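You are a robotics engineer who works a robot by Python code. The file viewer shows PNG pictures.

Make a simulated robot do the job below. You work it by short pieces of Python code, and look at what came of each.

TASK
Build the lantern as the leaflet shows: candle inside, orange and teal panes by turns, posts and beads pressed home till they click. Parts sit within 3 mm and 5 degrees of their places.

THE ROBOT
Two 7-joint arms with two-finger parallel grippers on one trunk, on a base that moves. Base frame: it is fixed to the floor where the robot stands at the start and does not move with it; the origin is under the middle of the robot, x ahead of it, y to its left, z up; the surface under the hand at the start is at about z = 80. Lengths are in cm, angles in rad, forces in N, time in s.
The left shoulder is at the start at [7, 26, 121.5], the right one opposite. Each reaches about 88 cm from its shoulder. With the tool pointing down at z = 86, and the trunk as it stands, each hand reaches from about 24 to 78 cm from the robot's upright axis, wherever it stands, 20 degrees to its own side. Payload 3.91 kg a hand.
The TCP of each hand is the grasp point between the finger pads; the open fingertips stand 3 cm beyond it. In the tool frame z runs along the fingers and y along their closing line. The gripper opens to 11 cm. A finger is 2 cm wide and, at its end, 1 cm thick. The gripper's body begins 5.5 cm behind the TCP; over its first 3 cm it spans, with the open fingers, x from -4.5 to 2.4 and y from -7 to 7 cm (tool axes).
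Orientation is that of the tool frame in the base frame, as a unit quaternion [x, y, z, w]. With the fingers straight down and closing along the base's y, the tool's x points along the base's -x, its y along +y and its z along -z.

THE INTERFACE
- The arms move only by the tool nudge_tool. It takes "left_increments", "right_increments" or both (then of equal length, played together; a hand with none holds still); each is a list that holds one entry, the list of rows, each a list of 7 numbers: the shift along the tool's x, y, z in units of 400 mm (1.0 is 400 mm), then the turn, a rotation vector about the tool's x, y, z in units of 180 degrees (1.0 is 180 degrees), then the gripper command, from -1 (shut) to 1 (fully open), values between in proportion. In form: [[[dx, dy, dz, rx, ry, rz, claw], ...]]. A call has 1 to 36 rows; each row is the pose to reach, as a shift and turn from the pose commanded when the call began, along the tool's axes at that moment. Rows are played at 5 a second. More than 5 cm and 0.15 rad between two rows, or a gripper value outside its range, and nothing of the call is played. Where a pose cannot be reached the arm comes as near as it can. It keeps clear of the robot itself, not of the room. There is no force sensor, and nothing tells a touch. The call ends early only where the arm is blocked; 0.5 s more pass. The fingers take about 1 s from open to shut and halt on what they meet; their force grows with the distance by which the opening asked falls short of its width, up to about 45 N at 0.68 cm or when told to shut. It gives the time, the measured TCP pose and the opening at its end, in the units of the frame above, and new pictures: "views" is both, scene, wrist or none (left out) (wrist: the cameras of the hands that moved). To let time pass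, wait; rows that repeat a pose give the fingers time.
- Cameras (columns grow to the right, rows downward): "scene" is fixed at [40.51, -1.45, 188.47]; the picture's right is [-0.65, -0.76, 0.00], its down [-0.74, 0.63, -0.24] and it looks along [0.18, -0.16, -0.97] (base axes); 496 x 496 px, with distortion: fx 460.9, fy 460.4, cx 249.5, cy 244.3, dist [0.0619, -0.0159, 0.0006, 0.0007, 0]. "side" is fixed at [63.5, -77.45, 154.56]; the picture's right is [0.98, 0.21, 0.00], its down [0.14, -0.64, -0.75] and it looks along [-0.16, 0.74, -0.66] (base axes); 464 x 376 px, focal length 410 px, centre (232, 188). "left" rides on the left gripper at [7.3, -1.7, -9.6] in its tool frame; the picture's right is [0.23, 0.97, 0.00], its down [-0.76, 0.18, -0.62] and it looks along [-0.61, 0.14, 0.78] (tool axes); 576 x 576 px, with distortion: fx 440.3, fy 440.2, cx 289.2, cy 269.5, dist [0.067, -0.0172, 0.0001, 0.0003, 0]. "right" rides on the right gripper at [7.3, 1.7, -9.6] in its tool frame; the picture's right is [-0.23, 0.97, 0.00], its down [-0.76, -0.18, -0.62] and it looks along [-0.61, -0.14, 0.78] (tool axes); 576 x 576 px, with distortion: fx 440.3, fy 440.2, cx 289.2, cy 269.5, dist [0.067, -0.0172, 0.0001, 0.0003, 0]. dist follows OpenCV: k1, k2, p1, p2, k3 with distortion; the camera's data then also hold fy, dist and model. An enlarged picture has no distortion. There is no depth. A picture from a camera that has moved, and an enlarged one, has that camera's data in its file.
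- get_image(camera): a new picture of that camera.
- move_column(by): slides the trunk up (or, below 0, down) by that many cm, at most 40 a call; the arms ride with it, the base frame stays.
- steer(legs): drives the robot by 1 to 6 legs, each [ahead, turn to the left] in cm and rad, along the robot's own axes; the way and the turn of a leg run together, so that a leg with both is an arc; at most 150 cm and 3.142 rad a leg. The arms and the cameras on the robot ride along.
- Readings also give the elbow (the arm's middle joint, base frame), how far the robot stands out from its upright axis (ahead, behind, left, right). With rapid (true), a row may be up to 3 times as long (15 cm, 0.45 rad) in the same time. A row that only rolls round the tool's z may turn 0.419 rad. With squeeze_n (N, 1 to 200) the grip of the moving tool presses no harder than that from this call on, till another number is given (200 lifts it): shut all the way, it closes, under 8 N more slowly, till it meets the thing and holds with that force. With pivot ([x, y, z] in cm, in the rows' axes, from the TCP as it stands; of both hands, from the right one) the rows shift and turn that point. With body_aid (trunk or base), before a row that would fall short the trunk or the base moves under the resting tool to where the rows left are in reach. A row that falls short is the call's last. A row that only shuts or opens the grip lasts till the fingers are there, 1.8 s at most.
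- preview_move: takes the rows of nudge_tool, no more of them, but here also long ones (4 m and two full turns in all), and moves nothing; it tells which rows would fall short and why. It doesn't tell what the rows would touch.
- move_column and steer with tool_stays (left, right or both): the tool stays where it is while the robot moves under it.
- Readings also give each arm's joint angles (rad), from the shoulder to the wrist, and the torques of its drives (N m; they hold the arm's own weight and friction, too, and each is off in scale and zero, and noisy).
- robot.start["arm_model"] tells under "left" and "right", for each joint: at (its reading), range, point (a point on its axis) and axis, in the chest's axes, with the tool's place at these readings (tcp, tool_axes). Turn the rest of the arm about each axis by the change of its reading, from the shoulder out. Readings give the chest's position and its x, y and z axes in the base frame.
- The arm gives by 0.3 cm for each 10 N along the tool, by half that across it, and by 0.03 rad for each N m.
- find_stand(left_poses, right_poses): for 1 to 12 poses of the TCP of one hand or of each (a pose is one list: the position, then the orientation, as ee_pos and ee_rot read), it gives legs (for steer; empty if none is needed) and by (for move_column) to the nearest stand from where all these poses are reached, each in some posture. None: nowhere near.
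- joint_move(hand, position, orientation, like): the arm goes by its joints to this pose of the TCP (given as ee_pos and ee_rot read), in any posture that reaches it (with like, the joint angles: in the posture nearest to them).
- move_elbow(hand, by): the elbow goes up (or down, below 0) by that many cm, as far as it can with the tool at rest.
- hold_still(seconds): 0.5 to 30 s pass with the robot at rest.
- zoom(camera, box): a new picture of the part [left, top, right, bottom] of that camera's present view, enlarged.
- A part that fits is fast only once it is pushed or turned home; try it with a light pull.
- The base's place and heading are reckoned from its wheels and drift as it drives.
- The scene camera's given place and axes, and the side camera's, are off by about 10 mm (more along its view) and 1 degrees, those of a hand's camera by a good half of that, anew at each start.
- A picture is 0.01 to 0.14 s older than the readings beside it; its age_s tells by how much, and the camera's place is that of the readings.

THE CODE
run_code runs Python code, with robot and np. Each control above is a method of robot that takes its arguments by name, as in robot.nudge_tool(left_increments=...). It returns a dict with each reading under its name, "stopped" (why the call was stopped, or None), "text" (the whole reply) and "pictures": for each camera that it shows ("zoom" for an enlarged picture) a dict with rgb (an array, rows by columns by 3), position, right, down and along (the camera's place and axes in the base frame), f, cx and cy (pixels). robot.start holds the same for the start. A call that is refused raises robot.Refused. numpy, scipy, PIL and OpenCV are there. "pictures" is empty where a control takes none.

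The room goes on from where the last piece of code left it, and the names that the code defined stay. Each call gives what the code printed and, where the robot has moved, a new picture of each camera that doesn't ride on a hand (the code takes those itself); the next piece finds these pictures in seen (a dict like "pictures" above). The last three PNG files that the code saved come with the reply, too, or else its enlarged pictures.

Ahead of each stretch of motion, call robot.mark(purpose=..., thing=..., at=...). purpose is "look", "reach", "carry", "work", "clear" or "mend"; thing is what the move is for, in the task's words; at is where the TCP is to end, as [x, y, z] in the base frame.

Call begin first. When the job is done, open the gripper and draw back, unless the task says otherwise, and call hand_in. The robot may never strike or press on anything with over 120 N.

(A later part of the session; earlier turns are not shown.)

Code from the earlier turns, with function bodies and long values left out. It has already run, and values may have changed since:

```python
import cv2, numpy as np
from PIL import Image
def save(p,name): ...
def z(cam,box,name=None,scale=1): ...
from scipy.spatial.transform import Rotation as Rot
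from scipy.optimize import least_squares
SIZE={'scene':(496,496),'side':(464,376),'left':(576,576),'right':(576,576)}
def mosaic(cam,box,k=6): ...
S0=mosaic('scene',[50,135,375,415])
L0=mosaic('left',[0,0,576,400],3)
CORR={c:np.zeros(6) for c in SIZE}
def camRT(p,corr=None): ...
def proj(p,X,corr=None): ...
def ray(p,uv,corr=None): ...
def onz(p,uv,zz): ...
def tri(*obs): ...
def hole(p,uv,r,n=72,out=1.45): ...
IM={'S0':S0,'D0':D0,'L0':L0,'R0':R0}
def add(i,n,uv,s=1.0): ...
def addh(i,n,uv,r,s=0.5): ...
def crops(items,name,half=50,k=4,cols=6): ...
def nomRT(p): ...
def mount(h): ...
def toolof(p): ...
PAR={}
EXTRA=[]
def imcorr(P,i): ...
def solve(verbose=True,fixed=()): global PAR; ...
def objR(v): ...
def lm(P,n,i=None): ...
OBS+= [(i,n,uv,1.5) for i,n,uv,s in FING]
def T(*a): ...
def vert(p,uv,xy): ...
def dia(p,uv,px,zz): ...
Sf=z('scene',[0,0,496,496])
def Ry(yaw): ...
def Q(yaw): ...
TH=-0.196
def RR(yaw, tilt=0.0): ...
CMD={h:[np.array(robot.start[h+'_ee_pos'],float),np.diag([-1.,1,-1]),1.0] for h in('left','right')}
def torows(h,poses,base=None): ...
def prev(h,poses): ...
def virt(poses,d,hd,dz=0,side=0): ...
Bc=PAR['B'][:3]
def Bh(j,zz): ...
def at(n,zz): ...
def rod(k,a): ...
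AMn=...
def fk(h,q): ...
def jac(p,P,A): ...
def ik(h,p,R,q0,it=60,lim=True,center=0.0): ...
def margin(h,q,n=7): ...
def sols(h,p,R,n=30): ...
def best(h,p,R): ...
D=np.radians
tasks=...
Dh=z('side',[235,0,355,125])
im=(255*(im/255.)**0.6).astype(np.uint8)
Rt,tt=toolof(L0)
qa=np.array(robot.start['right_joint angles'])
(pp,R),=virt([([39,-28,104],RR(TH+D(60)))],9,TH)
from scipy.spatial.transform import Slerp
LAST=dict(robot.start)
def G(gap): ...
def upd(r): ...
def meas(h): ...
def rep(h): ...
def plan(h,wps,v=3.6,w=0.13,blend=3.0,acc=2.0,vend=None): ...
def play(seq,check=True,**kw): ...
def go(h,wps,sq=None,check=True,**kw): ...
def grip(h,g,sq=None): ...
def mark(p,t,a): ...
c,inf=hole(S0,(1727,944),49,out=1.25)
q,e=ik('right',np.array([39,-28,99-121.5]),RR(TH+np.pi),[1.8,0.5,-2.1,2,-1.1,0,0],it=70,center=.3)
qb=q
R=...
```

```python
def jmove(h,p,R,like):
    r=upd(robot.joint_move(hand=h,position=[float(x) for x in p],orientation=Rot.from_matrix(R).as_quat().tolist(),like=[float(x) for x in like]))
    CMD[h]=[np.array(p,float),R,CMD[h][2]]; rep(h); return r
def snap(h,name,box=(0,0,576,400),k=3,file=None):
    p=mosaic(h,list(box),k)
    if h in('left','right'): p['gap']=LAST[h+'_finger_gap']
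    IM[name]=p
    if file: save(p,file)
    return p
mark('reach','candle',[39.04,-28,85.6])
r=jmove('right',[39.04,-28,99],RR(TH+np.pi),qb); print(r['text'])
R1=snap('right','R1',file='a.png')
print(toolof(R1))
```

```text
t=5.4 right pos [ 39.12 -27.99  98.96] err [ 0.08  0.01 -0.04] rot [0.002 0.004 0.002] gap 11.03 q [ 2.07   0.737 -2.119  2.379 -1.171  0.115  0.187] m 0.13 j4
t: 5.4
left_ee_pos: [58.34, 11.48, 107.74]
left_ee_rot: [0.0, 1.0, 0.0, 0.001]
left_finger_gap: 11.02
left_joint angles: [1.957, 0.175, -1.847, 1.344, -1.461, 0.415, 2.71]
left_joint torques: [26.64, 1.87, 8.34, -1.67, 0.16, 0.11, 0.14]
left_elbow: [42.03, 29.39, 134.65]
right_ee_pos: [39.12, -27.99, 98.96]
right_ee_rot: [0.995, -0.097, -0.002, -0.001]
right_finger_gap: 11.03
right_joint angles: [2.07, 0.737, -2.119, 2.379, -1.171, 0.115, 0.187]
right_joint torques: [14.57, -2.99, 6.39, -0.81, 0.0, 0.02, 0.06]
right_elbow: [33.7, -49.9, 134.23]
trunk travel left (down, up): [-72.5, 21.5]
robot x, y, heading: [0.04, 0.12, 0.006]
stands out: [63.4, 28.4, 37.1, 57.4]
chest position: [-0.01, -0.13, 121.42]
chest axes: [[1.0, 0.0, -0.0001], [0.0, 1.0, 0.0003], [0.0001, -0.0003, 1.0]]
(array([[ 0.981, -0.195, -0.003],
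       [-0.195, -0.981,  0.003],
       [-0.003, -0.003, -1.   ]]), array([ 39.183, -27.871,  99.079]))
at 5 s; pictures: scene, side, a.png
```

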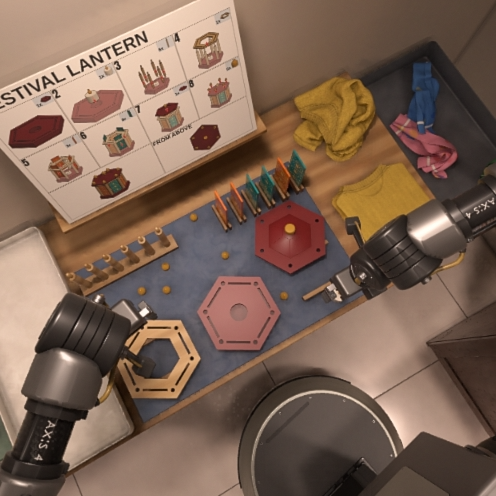

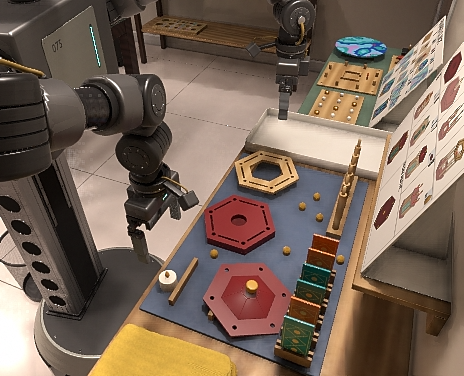

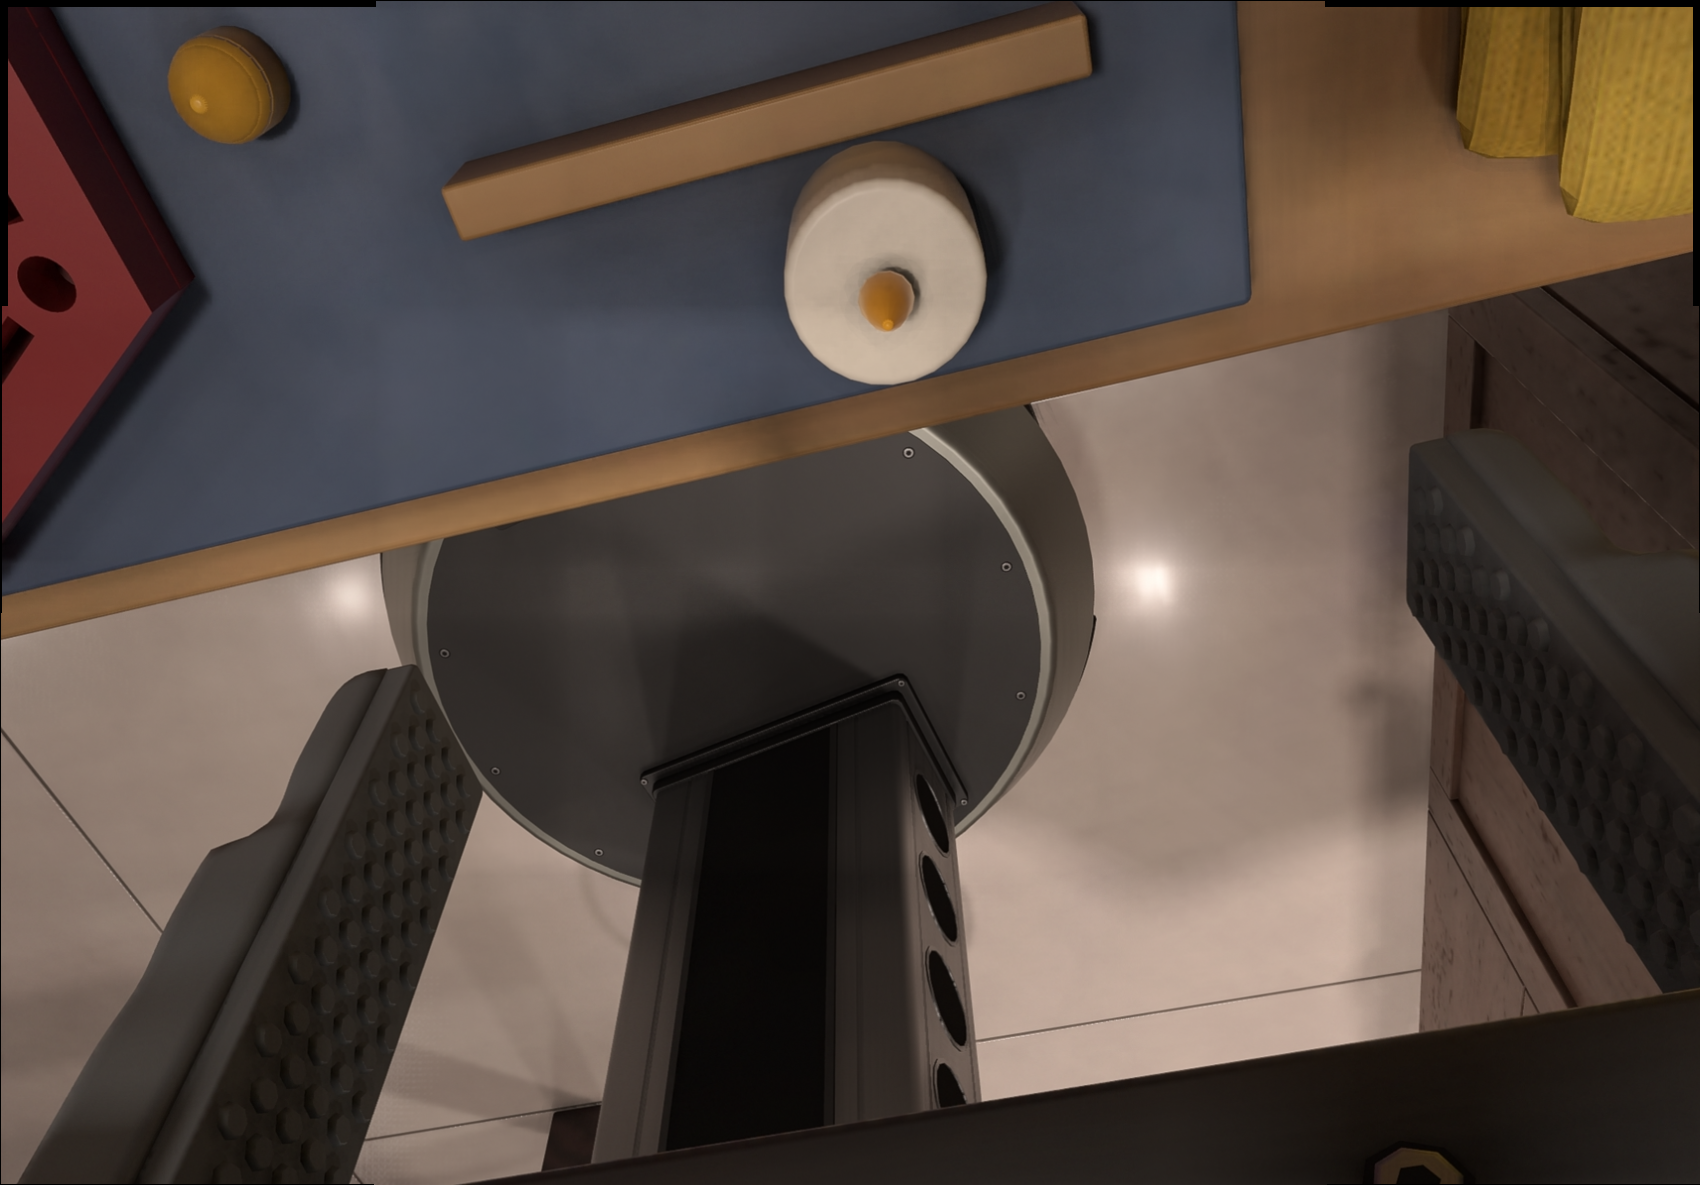

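```python
p=z('left',[0,0,576,576]); p['cam']='left'; print(toolof(p))
p=z('right',[0,0,576,576]); p['cam']='right'; print(toolof(p))
print('pred',proj(R1,lm(PAR,'B.h4')),proj(R1,lm(PAR,'B.c4')),proj(R1,PAR['E2']),proj(R1,[39.03,-27.95,85.66]))
print(addh('R1','B.h4',(47,284),29,1.0) if False else '')
add('R1','B.h4',(47,284),1.5); add('R1','B.c4',(152,312),2); add('R1','E2',(198,103),1.5)
add('R1','Cf',(888,324.5),1.5); add('S0','Cf',(1736.5,938.5),1.5); add('D0','Cf',(159.5,877),1.5)
add('R1','Sa',(1085,15),3); add('S0','Sa',(1770,819),2); add('D0','Sa',(193,1057),2)
add('R1','Sb',(464,240),3); add('S0','Sb',(1520,991),2); add('D0','Sb',(329,797),2)
solve(['cam','B','im','Cf','tip','dim'])
print('cabinet',T((R1,(1449,315)),(Sf,(430,342))))
```

```text
(array([[-1., -0., -0.],
       [-0.,  1.,  0.],
       [ 0.,  0., -1.]]), array([ 58.351,  11.543, 107.74 ]))
(array([[ 0.981, -0.195, -0.003],
       [-0.195, -0.981,  0.003],
       [-0.003, -0.003, -1.   ]]), array([ 39.183, -27.871,  99.079]))
pred [ 57.418 281.703] [162.298 309.984] [208.782 100.773] [892.77  322.357]

cost 24.2 n 331
cam.scene [-0.0861, -0.4685, 0.2928, 0.01, 0.0076, 0.0023] [0.205 0.207 0.168 0.002 0.002 0.001]
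cam.side [-0.1488, -0.3643, -0.3196, 0.0014, 0.004, 0.01] [0.14  0.152 0.15  0.001 0.002 0.001]
cam.left [0.3534, 0.1515, 0.8431, 0.0017, 0.0045, -0.0022] [0.049 0.073 0.109 0.003 0.003 0.001]
cam.right [-0.6094, -0.1481, -0.454, -0.0005, 0.0009, 0.0111] [0.035 0.07  0.114 0.003 0.002 0.001]
B [50.605, -7.727, 83.014, -0.197] [0.048 0.049 0.144 0.002]
dim [7.582, 9.478, 9.486, 4.976] [0.013 0.026 0.026 0.021]
tip [0.968, 3.001, -0.008] [0.009 0.096 0.032]
im.L0 [0.0128, -0.0029, -0.0189, 0.0002, 0.0004, 0.0003] [0.04  0.038 0.037 0.001 0.001 0.001]
im.R0 [0.0191, 0.0102, 0.0142, -0.0004, 0.0002, 0.0018] [0.039 0.039 0.038 0.001 0.001 0.001]
im.R1 [0.024, -0.0097, 0.0039, 0.0003, 0.0011, 0.0004] [0.038 0.038 0.038 0.001 0.001 0.001]
Cf [39.022, -27.929, 85.69] [0.054 0.047 0.161]
cabinet (array([  7.05, -52.36,  30.02]), [0.568, 0.568])
at 5 s; pictures: 115_zoom.png, 116_zoom.png
```

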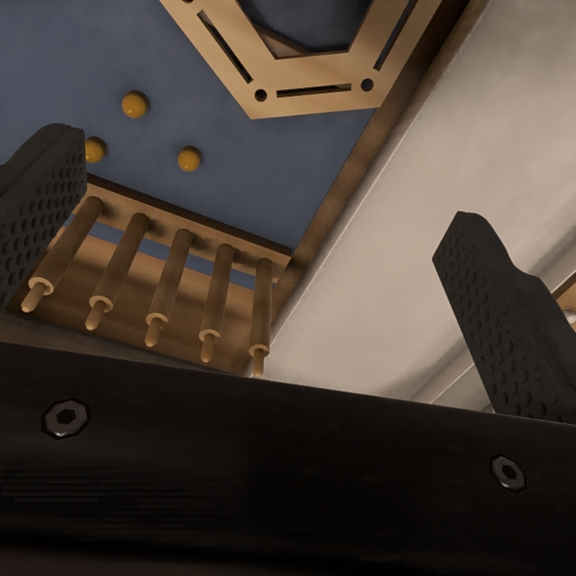

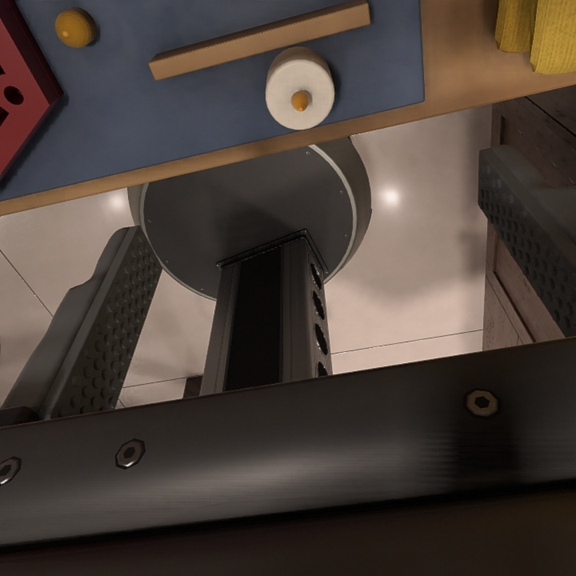

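```python
mark('reach','candle',[39.03,-27.96,85.65])
go('right',[([39.03,-27.96,90],None,G(5.6)),([39.03,-27.96,85.65],None,G(5.4))])
grip('right',-1,sq=15)
R2=snap('right','R2',box=(96,60,480,400),k=2,file='a.png'); print(toolof(R2))
```

```text
t=7.5 right pos [ 39.03 -28.13  85.54] err [ 0.   -0.17 -0.11] rot [ 0.004 -0.     0.002] gap 5.43 q [ 1.684  0.705 -2.182  2.218 -1.075 -0.241  0.047] m 0.30 j4
t=9.2 right pos [ 39.05 -28.11  85.58] err [ 0.02 -0.15 -0.07] rot [0.006 0.001 0.002] gap 3.64 q [ 1.684  0.705 -2.18   2.218 -1.075 -0.237  0.045] m 0.30 j4
(array([[ 0.981, -0.193, -0.002],
       [-0.193, -0.981,  0.005],
       [-0.003, -0.005, -1.   ]]), array([ 38.956, -27.893,  85.657]))
at 9 s; pictures: scene, side, a.png
```

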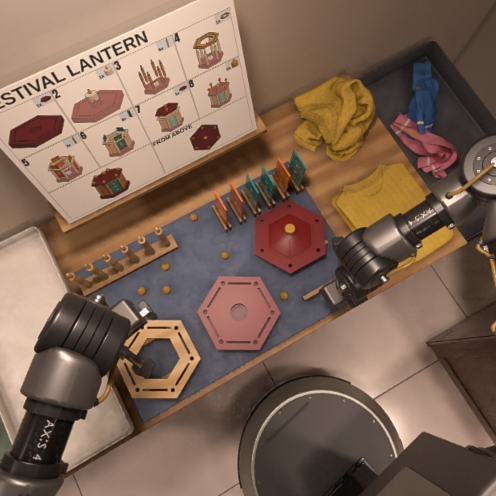

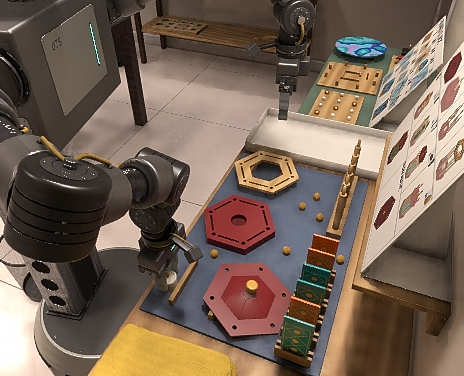

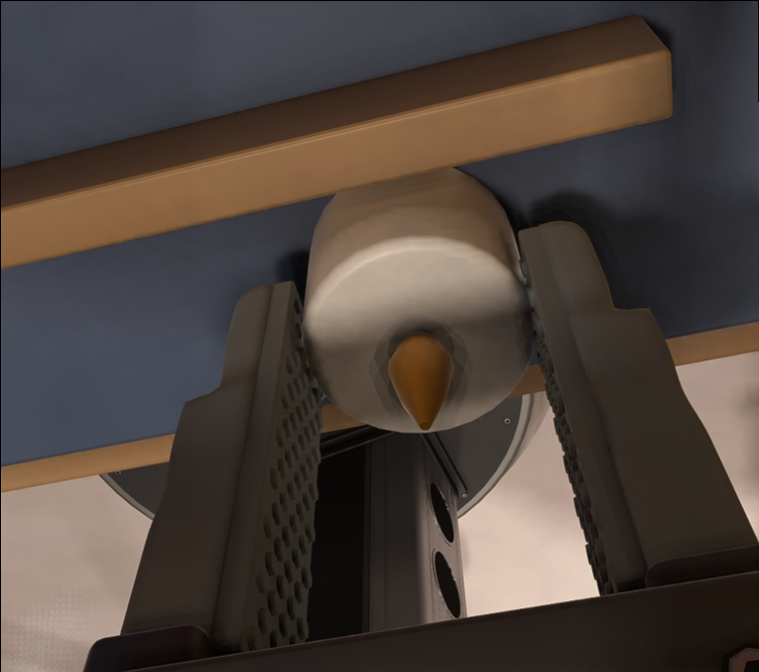

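```python
Bc=PAR['B'][:3].copy()
mark('carry','candle',[Bc[0],Bc[1],86.4])
Rc=RR(TH+D(110))
go('right',[([39.03,-27.96,91.5],None,None),([Bc[0],Bc[1],91.5],Rc,None),([Bc[0],Bc[1],88.5],None,None)])
R3=snap('right','R3',file='a.png'); print(toolof(R3))
```

```text
t=12.7 right pos [50.7  -7.73 88.66] err [ 0.095 -0.003  0.16 ] rot [ 0.003 -0.003 -0.   ] gap 3.64 q [ 1.663  0.15  -1.974  1.644 -1.175  0.061  1.335] m 0.29 j5
(array([[ 0.152, -0.988,  0.002],
       [-0.988, -0.152,  0.002],
       [-0.002, -0.002, -1.   ]]), array([50.749, -7.784, 88.529]))
at 13 s; pictures: scene, side, a.png
```

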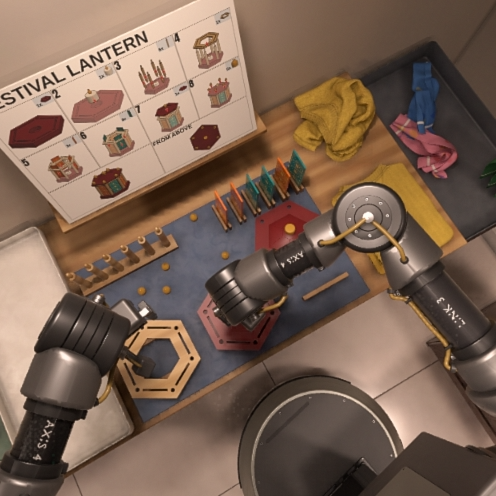

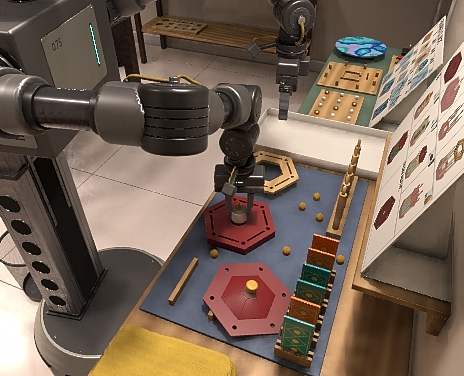

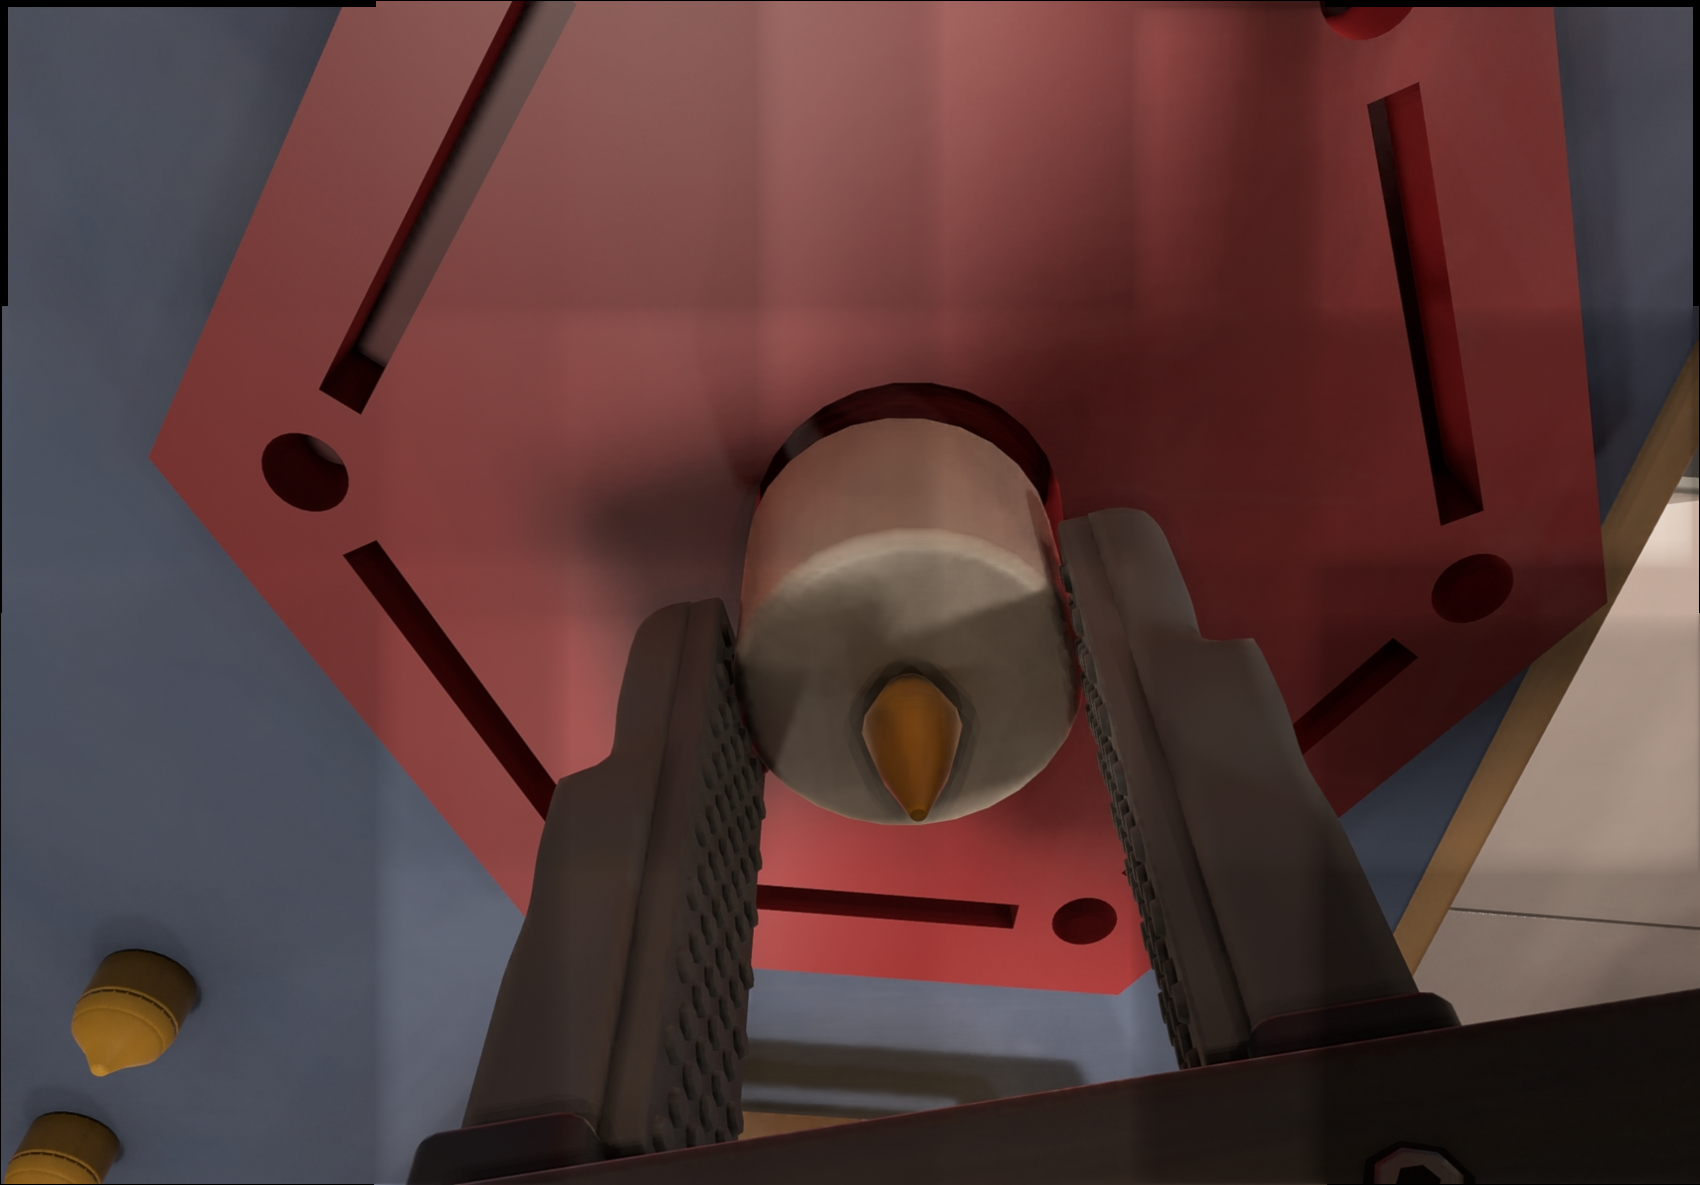

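```python
import inspect
IMSIG=np.array([.07,.07,.07,.002,.002,.002])
def camRT(p,corr=None):
    if 'Rn' not in p:
        Rn=np.array([p['right'],p['down'],p['along']]).T
        u,s,vt=np.linalg.svd(Rn); p['Rn']=u@vt
    Rn=p['Rn']
    if corr is None:
        corr=CORR[p['cam']]
        if 'name' in p and 'im.'+p['name'] in PAR: corr=corr+PAR['im.'+p['name']]
    return Rn@Rot.from_rotvec(corr[3:]).as_matrix(), np.array(p['position'])+Rn@corr[:3]
for k in IM: IM[k]['name']=k
def snap(h,name,box=(0,0,576,400),k=3,file=None):
    p=mosaic(h,list(box),k); p['name']=name
    if h in('left','right'): p['gap']=LAST[h+'_finger_gap']; p['cmd']=(CMD[h][0].copy(),CMD[h][1].copy()); p['meas']=meas(h)
    p['epoch']=EPOCH
    IM[name]=p
    if file: save(p,file)
    return p
EPOCH=0
def truetool(p):
    Rm,tm=mount(p['cam']); c=CORR[p['cam']]
    Rm2=Rm@Rot.from_rotvec(c[3:]).as_matrix(); tm2=tm+Rm@c[:3]
    R,t=camRT(p); Rt=R@Rm2.T; return Rt,t-Rt@tm2
def resid(P,byim):
    out=[]
    for i,l in byim.items():
        w=[o for o in l if o[1][0]!='T']; f=[o for o in l if o[1][0]=='T']
        if w: out.append(((proj(IM[i],np.array([lm(P,o[1],i) for o in w]),imcorr(P,i))-np.array([o[2] for o in w]))/np.array([o[3] for o in w])[:,None]).ravel())
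        if f: out.append(((proj(IM[i],np.array([lm(P,o[1],i) for o in f]),P['cam.'+IM[i]['cam']])-np.array([o[2] for o in f]))/np.array([o[3] for o in f])[:,None]).ravel())
    for c in SIZE:
        k=1 if c in('scene','side') else .55
        out.append(P['cam.'+c]/(k*np.array([.7,.7,1.2,.012,.012,.012])))
    for k in P:
        if k.startswith('im.'):
            out.append(imprior(P,k[3:]))
    out.append((P['tip']-[1,3,0])/[.1,.1,.05])
    for e in EXTRA: out.append(np.atleast_1d(e(P)))
    return np.concatenate(out)
def imprior(P,i): return P['im.'+i]/IMSIG
def solve(verbose=True,fixed=()):
    global PAR
    for i,n,uv,s in OBS:
        if IM[i]['cam'] in('left','right') and 'im.'+i not in PAR: PAR['im.'+i]=np.zeros(6)
        if '.' not in n and n[0]!='T' and n not in PAR:
            PAR[n]=tri(*[(IM[a],u) for a,b,u,_ in OBS if b==n])[0]
    keys=[k for k in PAR if k not in fixed]; off=np.cumsum([0]+[len(PAR[k]) for k in keys])
    def unp(x):
        P=dict(PAR); P.update({k:x[off[j]:off[j+1]] for j,k in enumerate(keys)}); return P
    byim={}
    for o in OBS: byim.setdefault(o[0],[]).append(o)
    s=least_squares(lambda x:resid(unp(x),byim),np.concatenate([PAR[k] for k in keys]),x_scale='jac',loss='soft_l1',f_scale=2.5,max_nfev=12,ftol=1e-5)
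    PAR={k:v.copy() for k,v in unp(s.x).items()}
    for c in SIZE: CORR[c]=PAR['cam.'+c]
    sd=np.sqrt(np.diag(np.linalg.pinv(s.jac.T@s.jac))); SD={k:sd[off[j]:off[j+1]] for j,k in enumerate(keys)}
    print('cost',round(s.cost,1),'n',len(s.fun))
    for i,n,uv,sg in OBS:
        e=proj(IM[i],lm(PAR,n,i),PAR['cam.'+IM[i]['cam']] if n[0]=='T' else imcorr(PAR,i))-uv
        if np.linalg.norm(e)>3*sg: print(' big',i,n,e)
    if verbose:
        for k in keys:
            if verbose is True or any(k.startswith(v) for v in verbose): print(k,np.round(PAR[k],4 if k[:2] in('ca','im') else 3).tolist(),SD[k])
for n,uv in[('B.h0',(305,472)),('B.h3',(1472,588)),('B.h2',(1084,921))]: add('R3',n,uv,1.5)
for n,uv in[('B.c0',(149,457)),('B.c3',(1607,602)),('B.c2',(1119,994)),('E4',(98,1071))]: add('R3',n,uv,2)
solve(['cam','B','im','tip','dim'])
print(truetool(R3),CMD['right'][0])
D1=snap('side','D1',(200,180,278,243),6)
Image.fromarray(cv2.resize(D1['rgb'],None,fx=3,fy=3,interpolation=cv2.INTER_CUBIC)).save('a.png')
def circ(c,r,n=60,R=np.eye(3)): a=np.linspace(0,2*np.pi,n); return np.array(c)+np.c_[r*np.cos(a),r*np.sin(a),0*a]@R.T
def draw(p,curves,file,box=None,k=1,gam=1):
    im=p['rgb']; o=np.zeros(2)
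    if box is not None: im=im[max(0,box[1]):box[3],max(0,box[0]):box[2]]; o=np.maximum(np.array(box[:2]),0)
    im=cv2.resize(im,None,fx=k,fy=k,interpolation=cv2.INTER_CUBIC).copy()
    if gam!=1: im=(255*(im/255.)**gam).astype(np.uint8)
    cols=[(0,255,0),(0,255,255),(255,255,0),(255,0,255)]
    for j,c in enumerate(curves):
        for u in (proj(p,np.atleast_2d(c))-o+.5)*k-.5: cv2.circle(im,(int(round(u[0]*8)),int(round(u[1]*8))),10,cols[j%4],-1,cv2.LINE_AA,3)
    if file: Image.fromarray(im).save(file)
    return im
zc=truetool(R3)[1][2]-85.65+80.85
Bc=PAR['B'][:3].copy()
draw(R3,[circ(Bc,2.0),circ([Bc[0],Bc[1],zc],1.85),circ([Bc[0],Bc[1],zc+3],1.85)],'b.png',(650,330,1200,880),2,.7)
```

```text
cost 24.4 n 351
cam.scene [-0.0566, -0.4858, 0.2107, 0.0097, 0.007, 0.0019] [0.212 0.211 0.197 0.002 0.002 0.001]
cam.side [-0.1336, -0.3354, -0.3976, 0.0014, 0.0039, 0.0094] [0.149 0.153 0.181 0.001 0.002 0.001]
cam.left [0.3447, 0.143, 0.8371, 0.0011, 0.0051, -0.0023] [0.052 0.075 0.109 0.003 0.003 0.001]
cam.right [-0.6125, -0.1318, -0.4671, 0.0005, 0.001, 0.0105] [0.038 0.069 0.113 0.002 0.002 0.001]
B [50.61, -7.691, 82.933, -0.196] [0.051 0.057 0.143 0.002]
dim [7.594, 9.485, 9.502, 4.983] [0.016 0.025 0.028 0.022]
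tip [0.968, 3.002, -0.004] [0.009 0.096 0.032]
im.L0 [0.0531, -0.0095, -0.0097, 0.0003, 0.001, 0.0003] [0.067 0.06  0.054 0.002 0.002 0.001]
im.R0 [0.023, 0.0168, 0.0469, -0.0006, -0.0002, 0.0019] [0.062 0.062 0.061 0.002 0.002 0.001]
im.R1 [0.0369, -0.0255, 0.0245, 0.0004, 0.0013, 0.0005] [0.058 0.059 0.061 0.002 0.002 0.002]
im.R3 [0.0106, 0.0155, -0.0606, 0.0002, 0.0003, 0.0005] [0.052 0.052 0.055 0.002 0.002 0.001]
(array([[ 0.151, -0.988,  0.001],
       [-0.988, -0.151,  0.002],
       [-0.002, -0.002, -1.   ]]), array([50.733, -7.81 , 88.585])) [50.605 -7.727 88.5  ]
at 13 s; pictures: a.png, b.png
```

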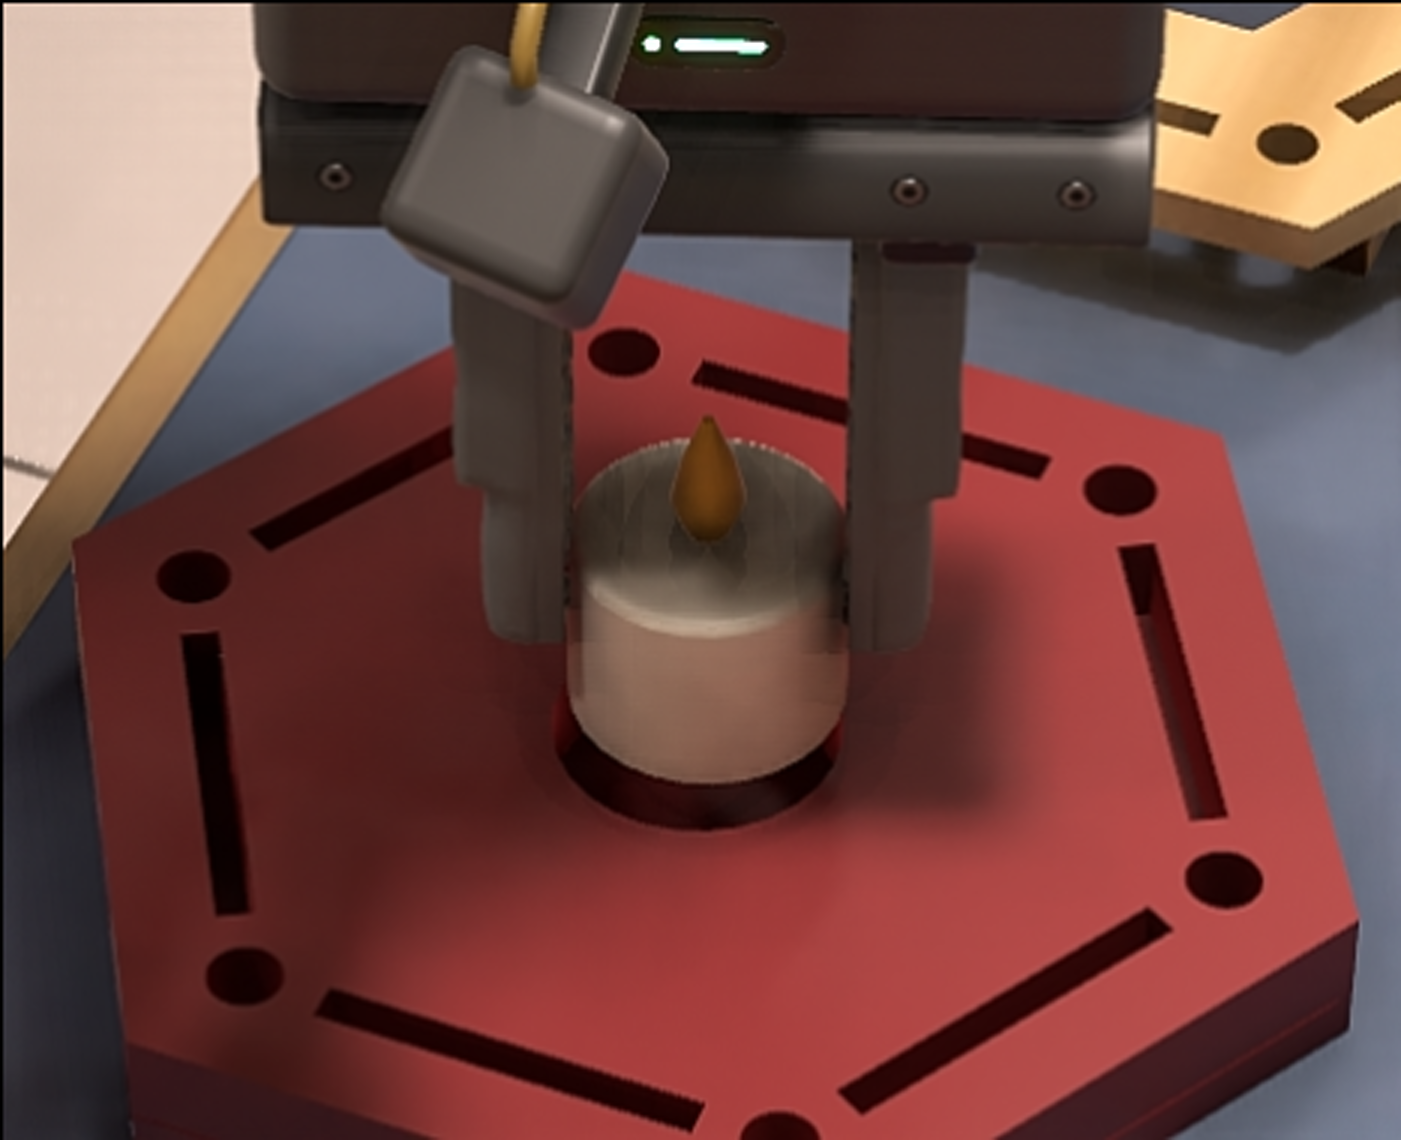

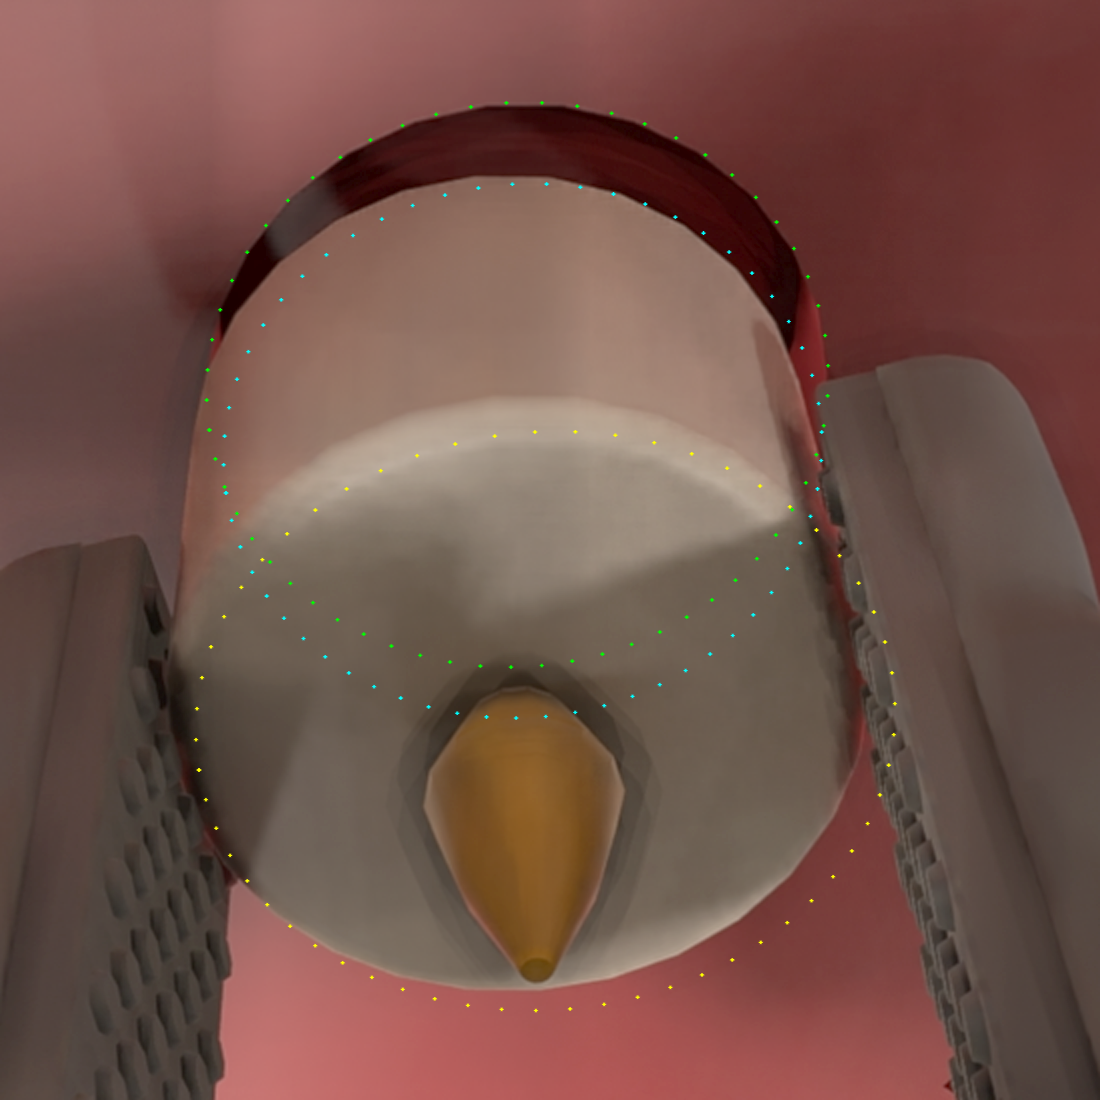

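```python
X,e=tri((R3,(918,815)),(D1,(235.7,140))); print(X,e,X-Bc)
d=(Bc-X)[:2]; print(d)
assert np.linalg.norm(d)<.3
p=CMD['right'][0]+np.r_[d,0]
zend=CMD['right'][0][2]-(X[2]-(PAR['Cf'][2]+0.8))
print(zend)
go('right',[([p[0],p[1],88.1],None,None),([p[0],p[1],zend],None,None)],v=1.0,blend=.2)
print(LAST['right_joint torques'])
R4=snap('right','R4',box=(144,60,432,348),k=2,file='a.png'); print(toolof(R4))
```

```text
[50.727 -7.668 88.625] [0.01, 0.01] [0.117 0.022 5.692]
[-0.117 -0.022]
86.29069621252974
t=13.7 right pos [50.44 -7.89 86.47] err [-0.047 -0.141  0.179] rot [ 0.003 -0.003 -0.   ] gap 3.64 q [ 1.655  0.134 -2.019  1.635 -1.129  0.054  1.34 ] m 0.34 j5
[19.45, 0.97, 6.54, -0.15, 0.22, -0.13, -0.03]
(array([[ 0.152, -0.988,  0.001],
       [-0.988, -0.152,  0.002],
       [-0.001, -0.001, -1.   ]]), array([50.556, -7.612, 86.392]))
at 14 s; pictures: scene, side, a.png
```

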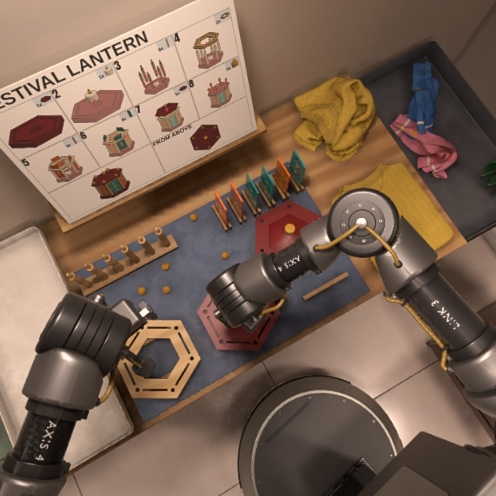

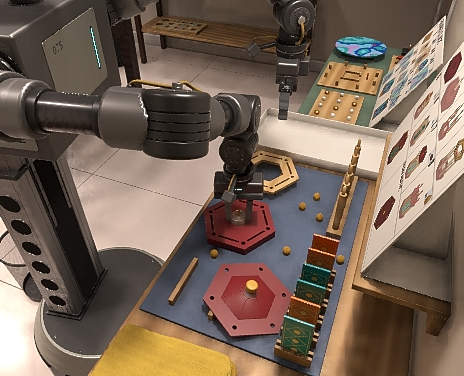

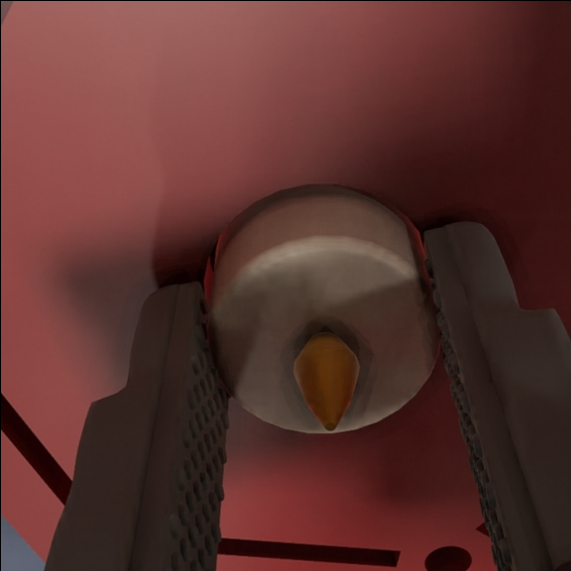

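```python
def release(h,gap,wps,**kw):
    first=[(CMD[h][0],CMD[h][1],G(gap))]
    g0=CMD[h][2]; CMD[h][2]=G(gap); s=plan(h,wps,**kw); CMD[h][2]=g0
    return play({h:first+s})
p=CMD['right'][0]
mark('clear','candle',[44,-38,106])
release('right',5.2,[([p[0],p[1],96],None,None),([44,-38,106],RR(D(35)),G(3.0))])
D2=snap('side','D2',(200,180,278,243),6); S2=snap('scene','S2',(197,271,280,354),6)
draw(D2,[circ(Bc+[0,0,1.6],1.85,30),Bc+[0,0,3.5]],'a.png',k=2); draw(S2,[circ(Bc+[0,0,1.6],1.85,30)],'b.png',k=2)
```

```text
t=17.6 right pos [ 44.12 -38.02 105.86] err [ 0.12 -0.02 -0.14] rot [-0.001  0.004  0.   ] gap 3.12 q [ 2.276  0.918 -2.178  2.094 -1.353  0.344  2.044] m 0.11 j5
at 18 s; pictures: scene, side, a.png, b.png
```

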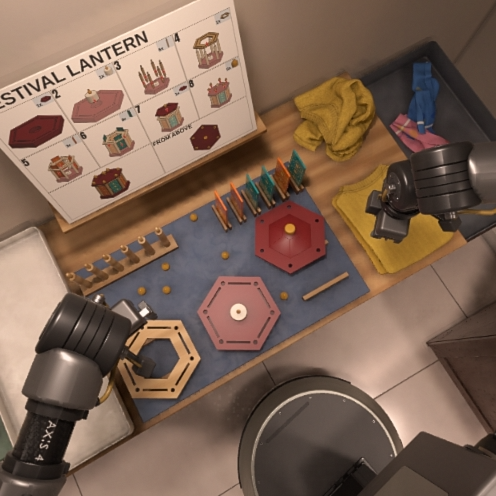

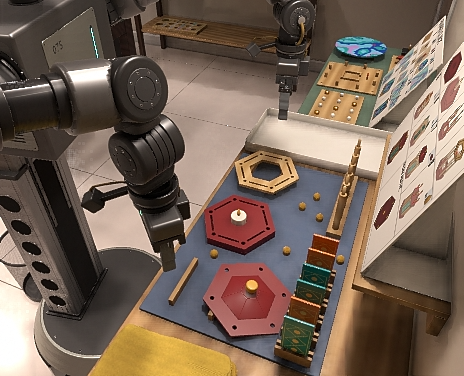

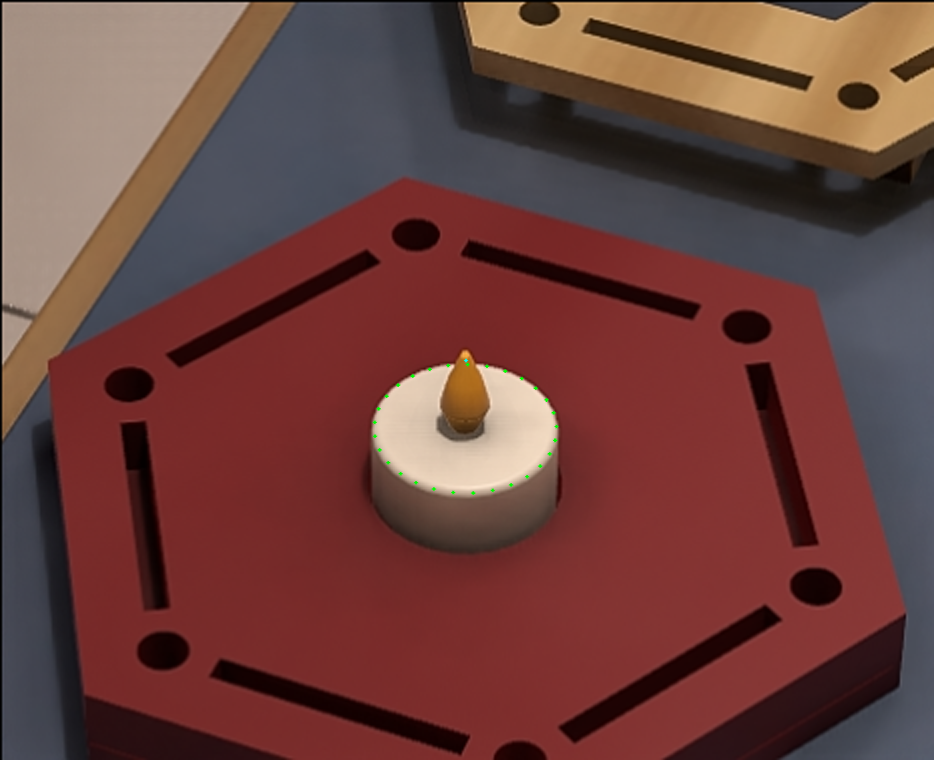

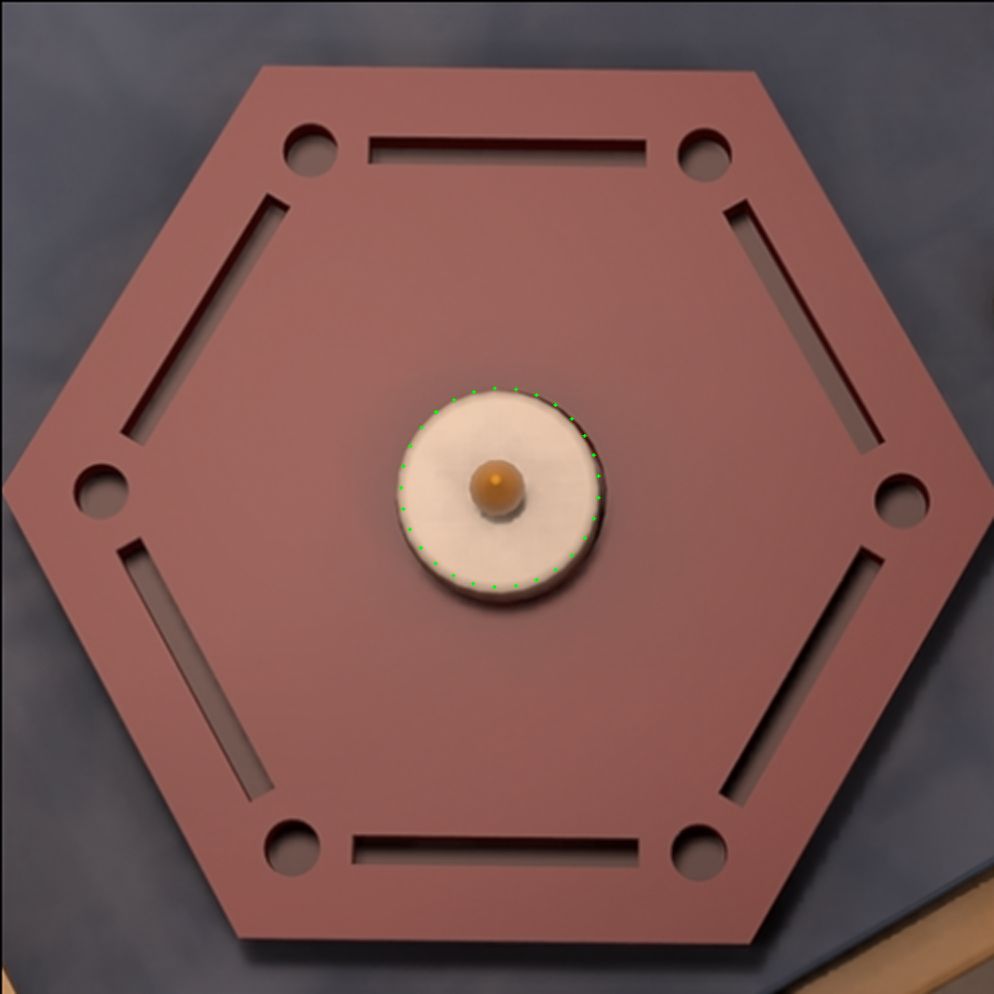

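```python
pre={h:meas(h) for h in('left','right')}; prexy=LAST['robot x, y, heading']
mark('reach','posts',[73.99,-5.25,94])
r=upd(robot.steer(legs=[[9.0,TH]])); print(r['text'])
EPOCH=1
L5=snap('left','L5',file='a.png'); R5=snap('right','R5',file='b.png')
```

```text
t: 19.4
left_ee_pos: [68.28, -1.05, 107.76]
left_ee_rot: [0.1, 0.995, -0.001, 0.0]
left_finger_gap: 11.02
left_joint angles: [1.963, 0.173, -1.845, 1.34, -1.466, 0.421, 2.707]
left_joint torques: [26.74, 1.56, 8.42, -1.59, 0.29, 0.02, 0.19]
left_elbow: [56.25, 19.44, 134.71]
right_ee_pos: [44.49, -46.75, 105.85]
right_ee_rot: [-0.204, 0.979, 0.0, -0.001]
right_finger_gap: 3.12
right_joint angles: [2.274, 0.92, -2.176, 2.094, -1.353, 0.342, 2.044]
right_joint torques: [14.29, -6.59, 7.14, -1.97, -0.04, -0.09, 0.06]
right_elbow: [24.75, -59.65, 135.94]
trunk travel left (down, up): [-72.1, 21.9]
robot x, y, heading: [8.8, -0.85, -0.201]
stands out: [63.3, 28.4, 37.2, 62.4]
chest position: [8.86, -0.81, 121.14]
chest axes: [[0.9799, -0.1995, 0.0011], [0.1995, 0.9799, -0.0008], [-0.0009, 0.001, 1.0]]
at 19 s; pictures: scene, side, a.png, b.png
```

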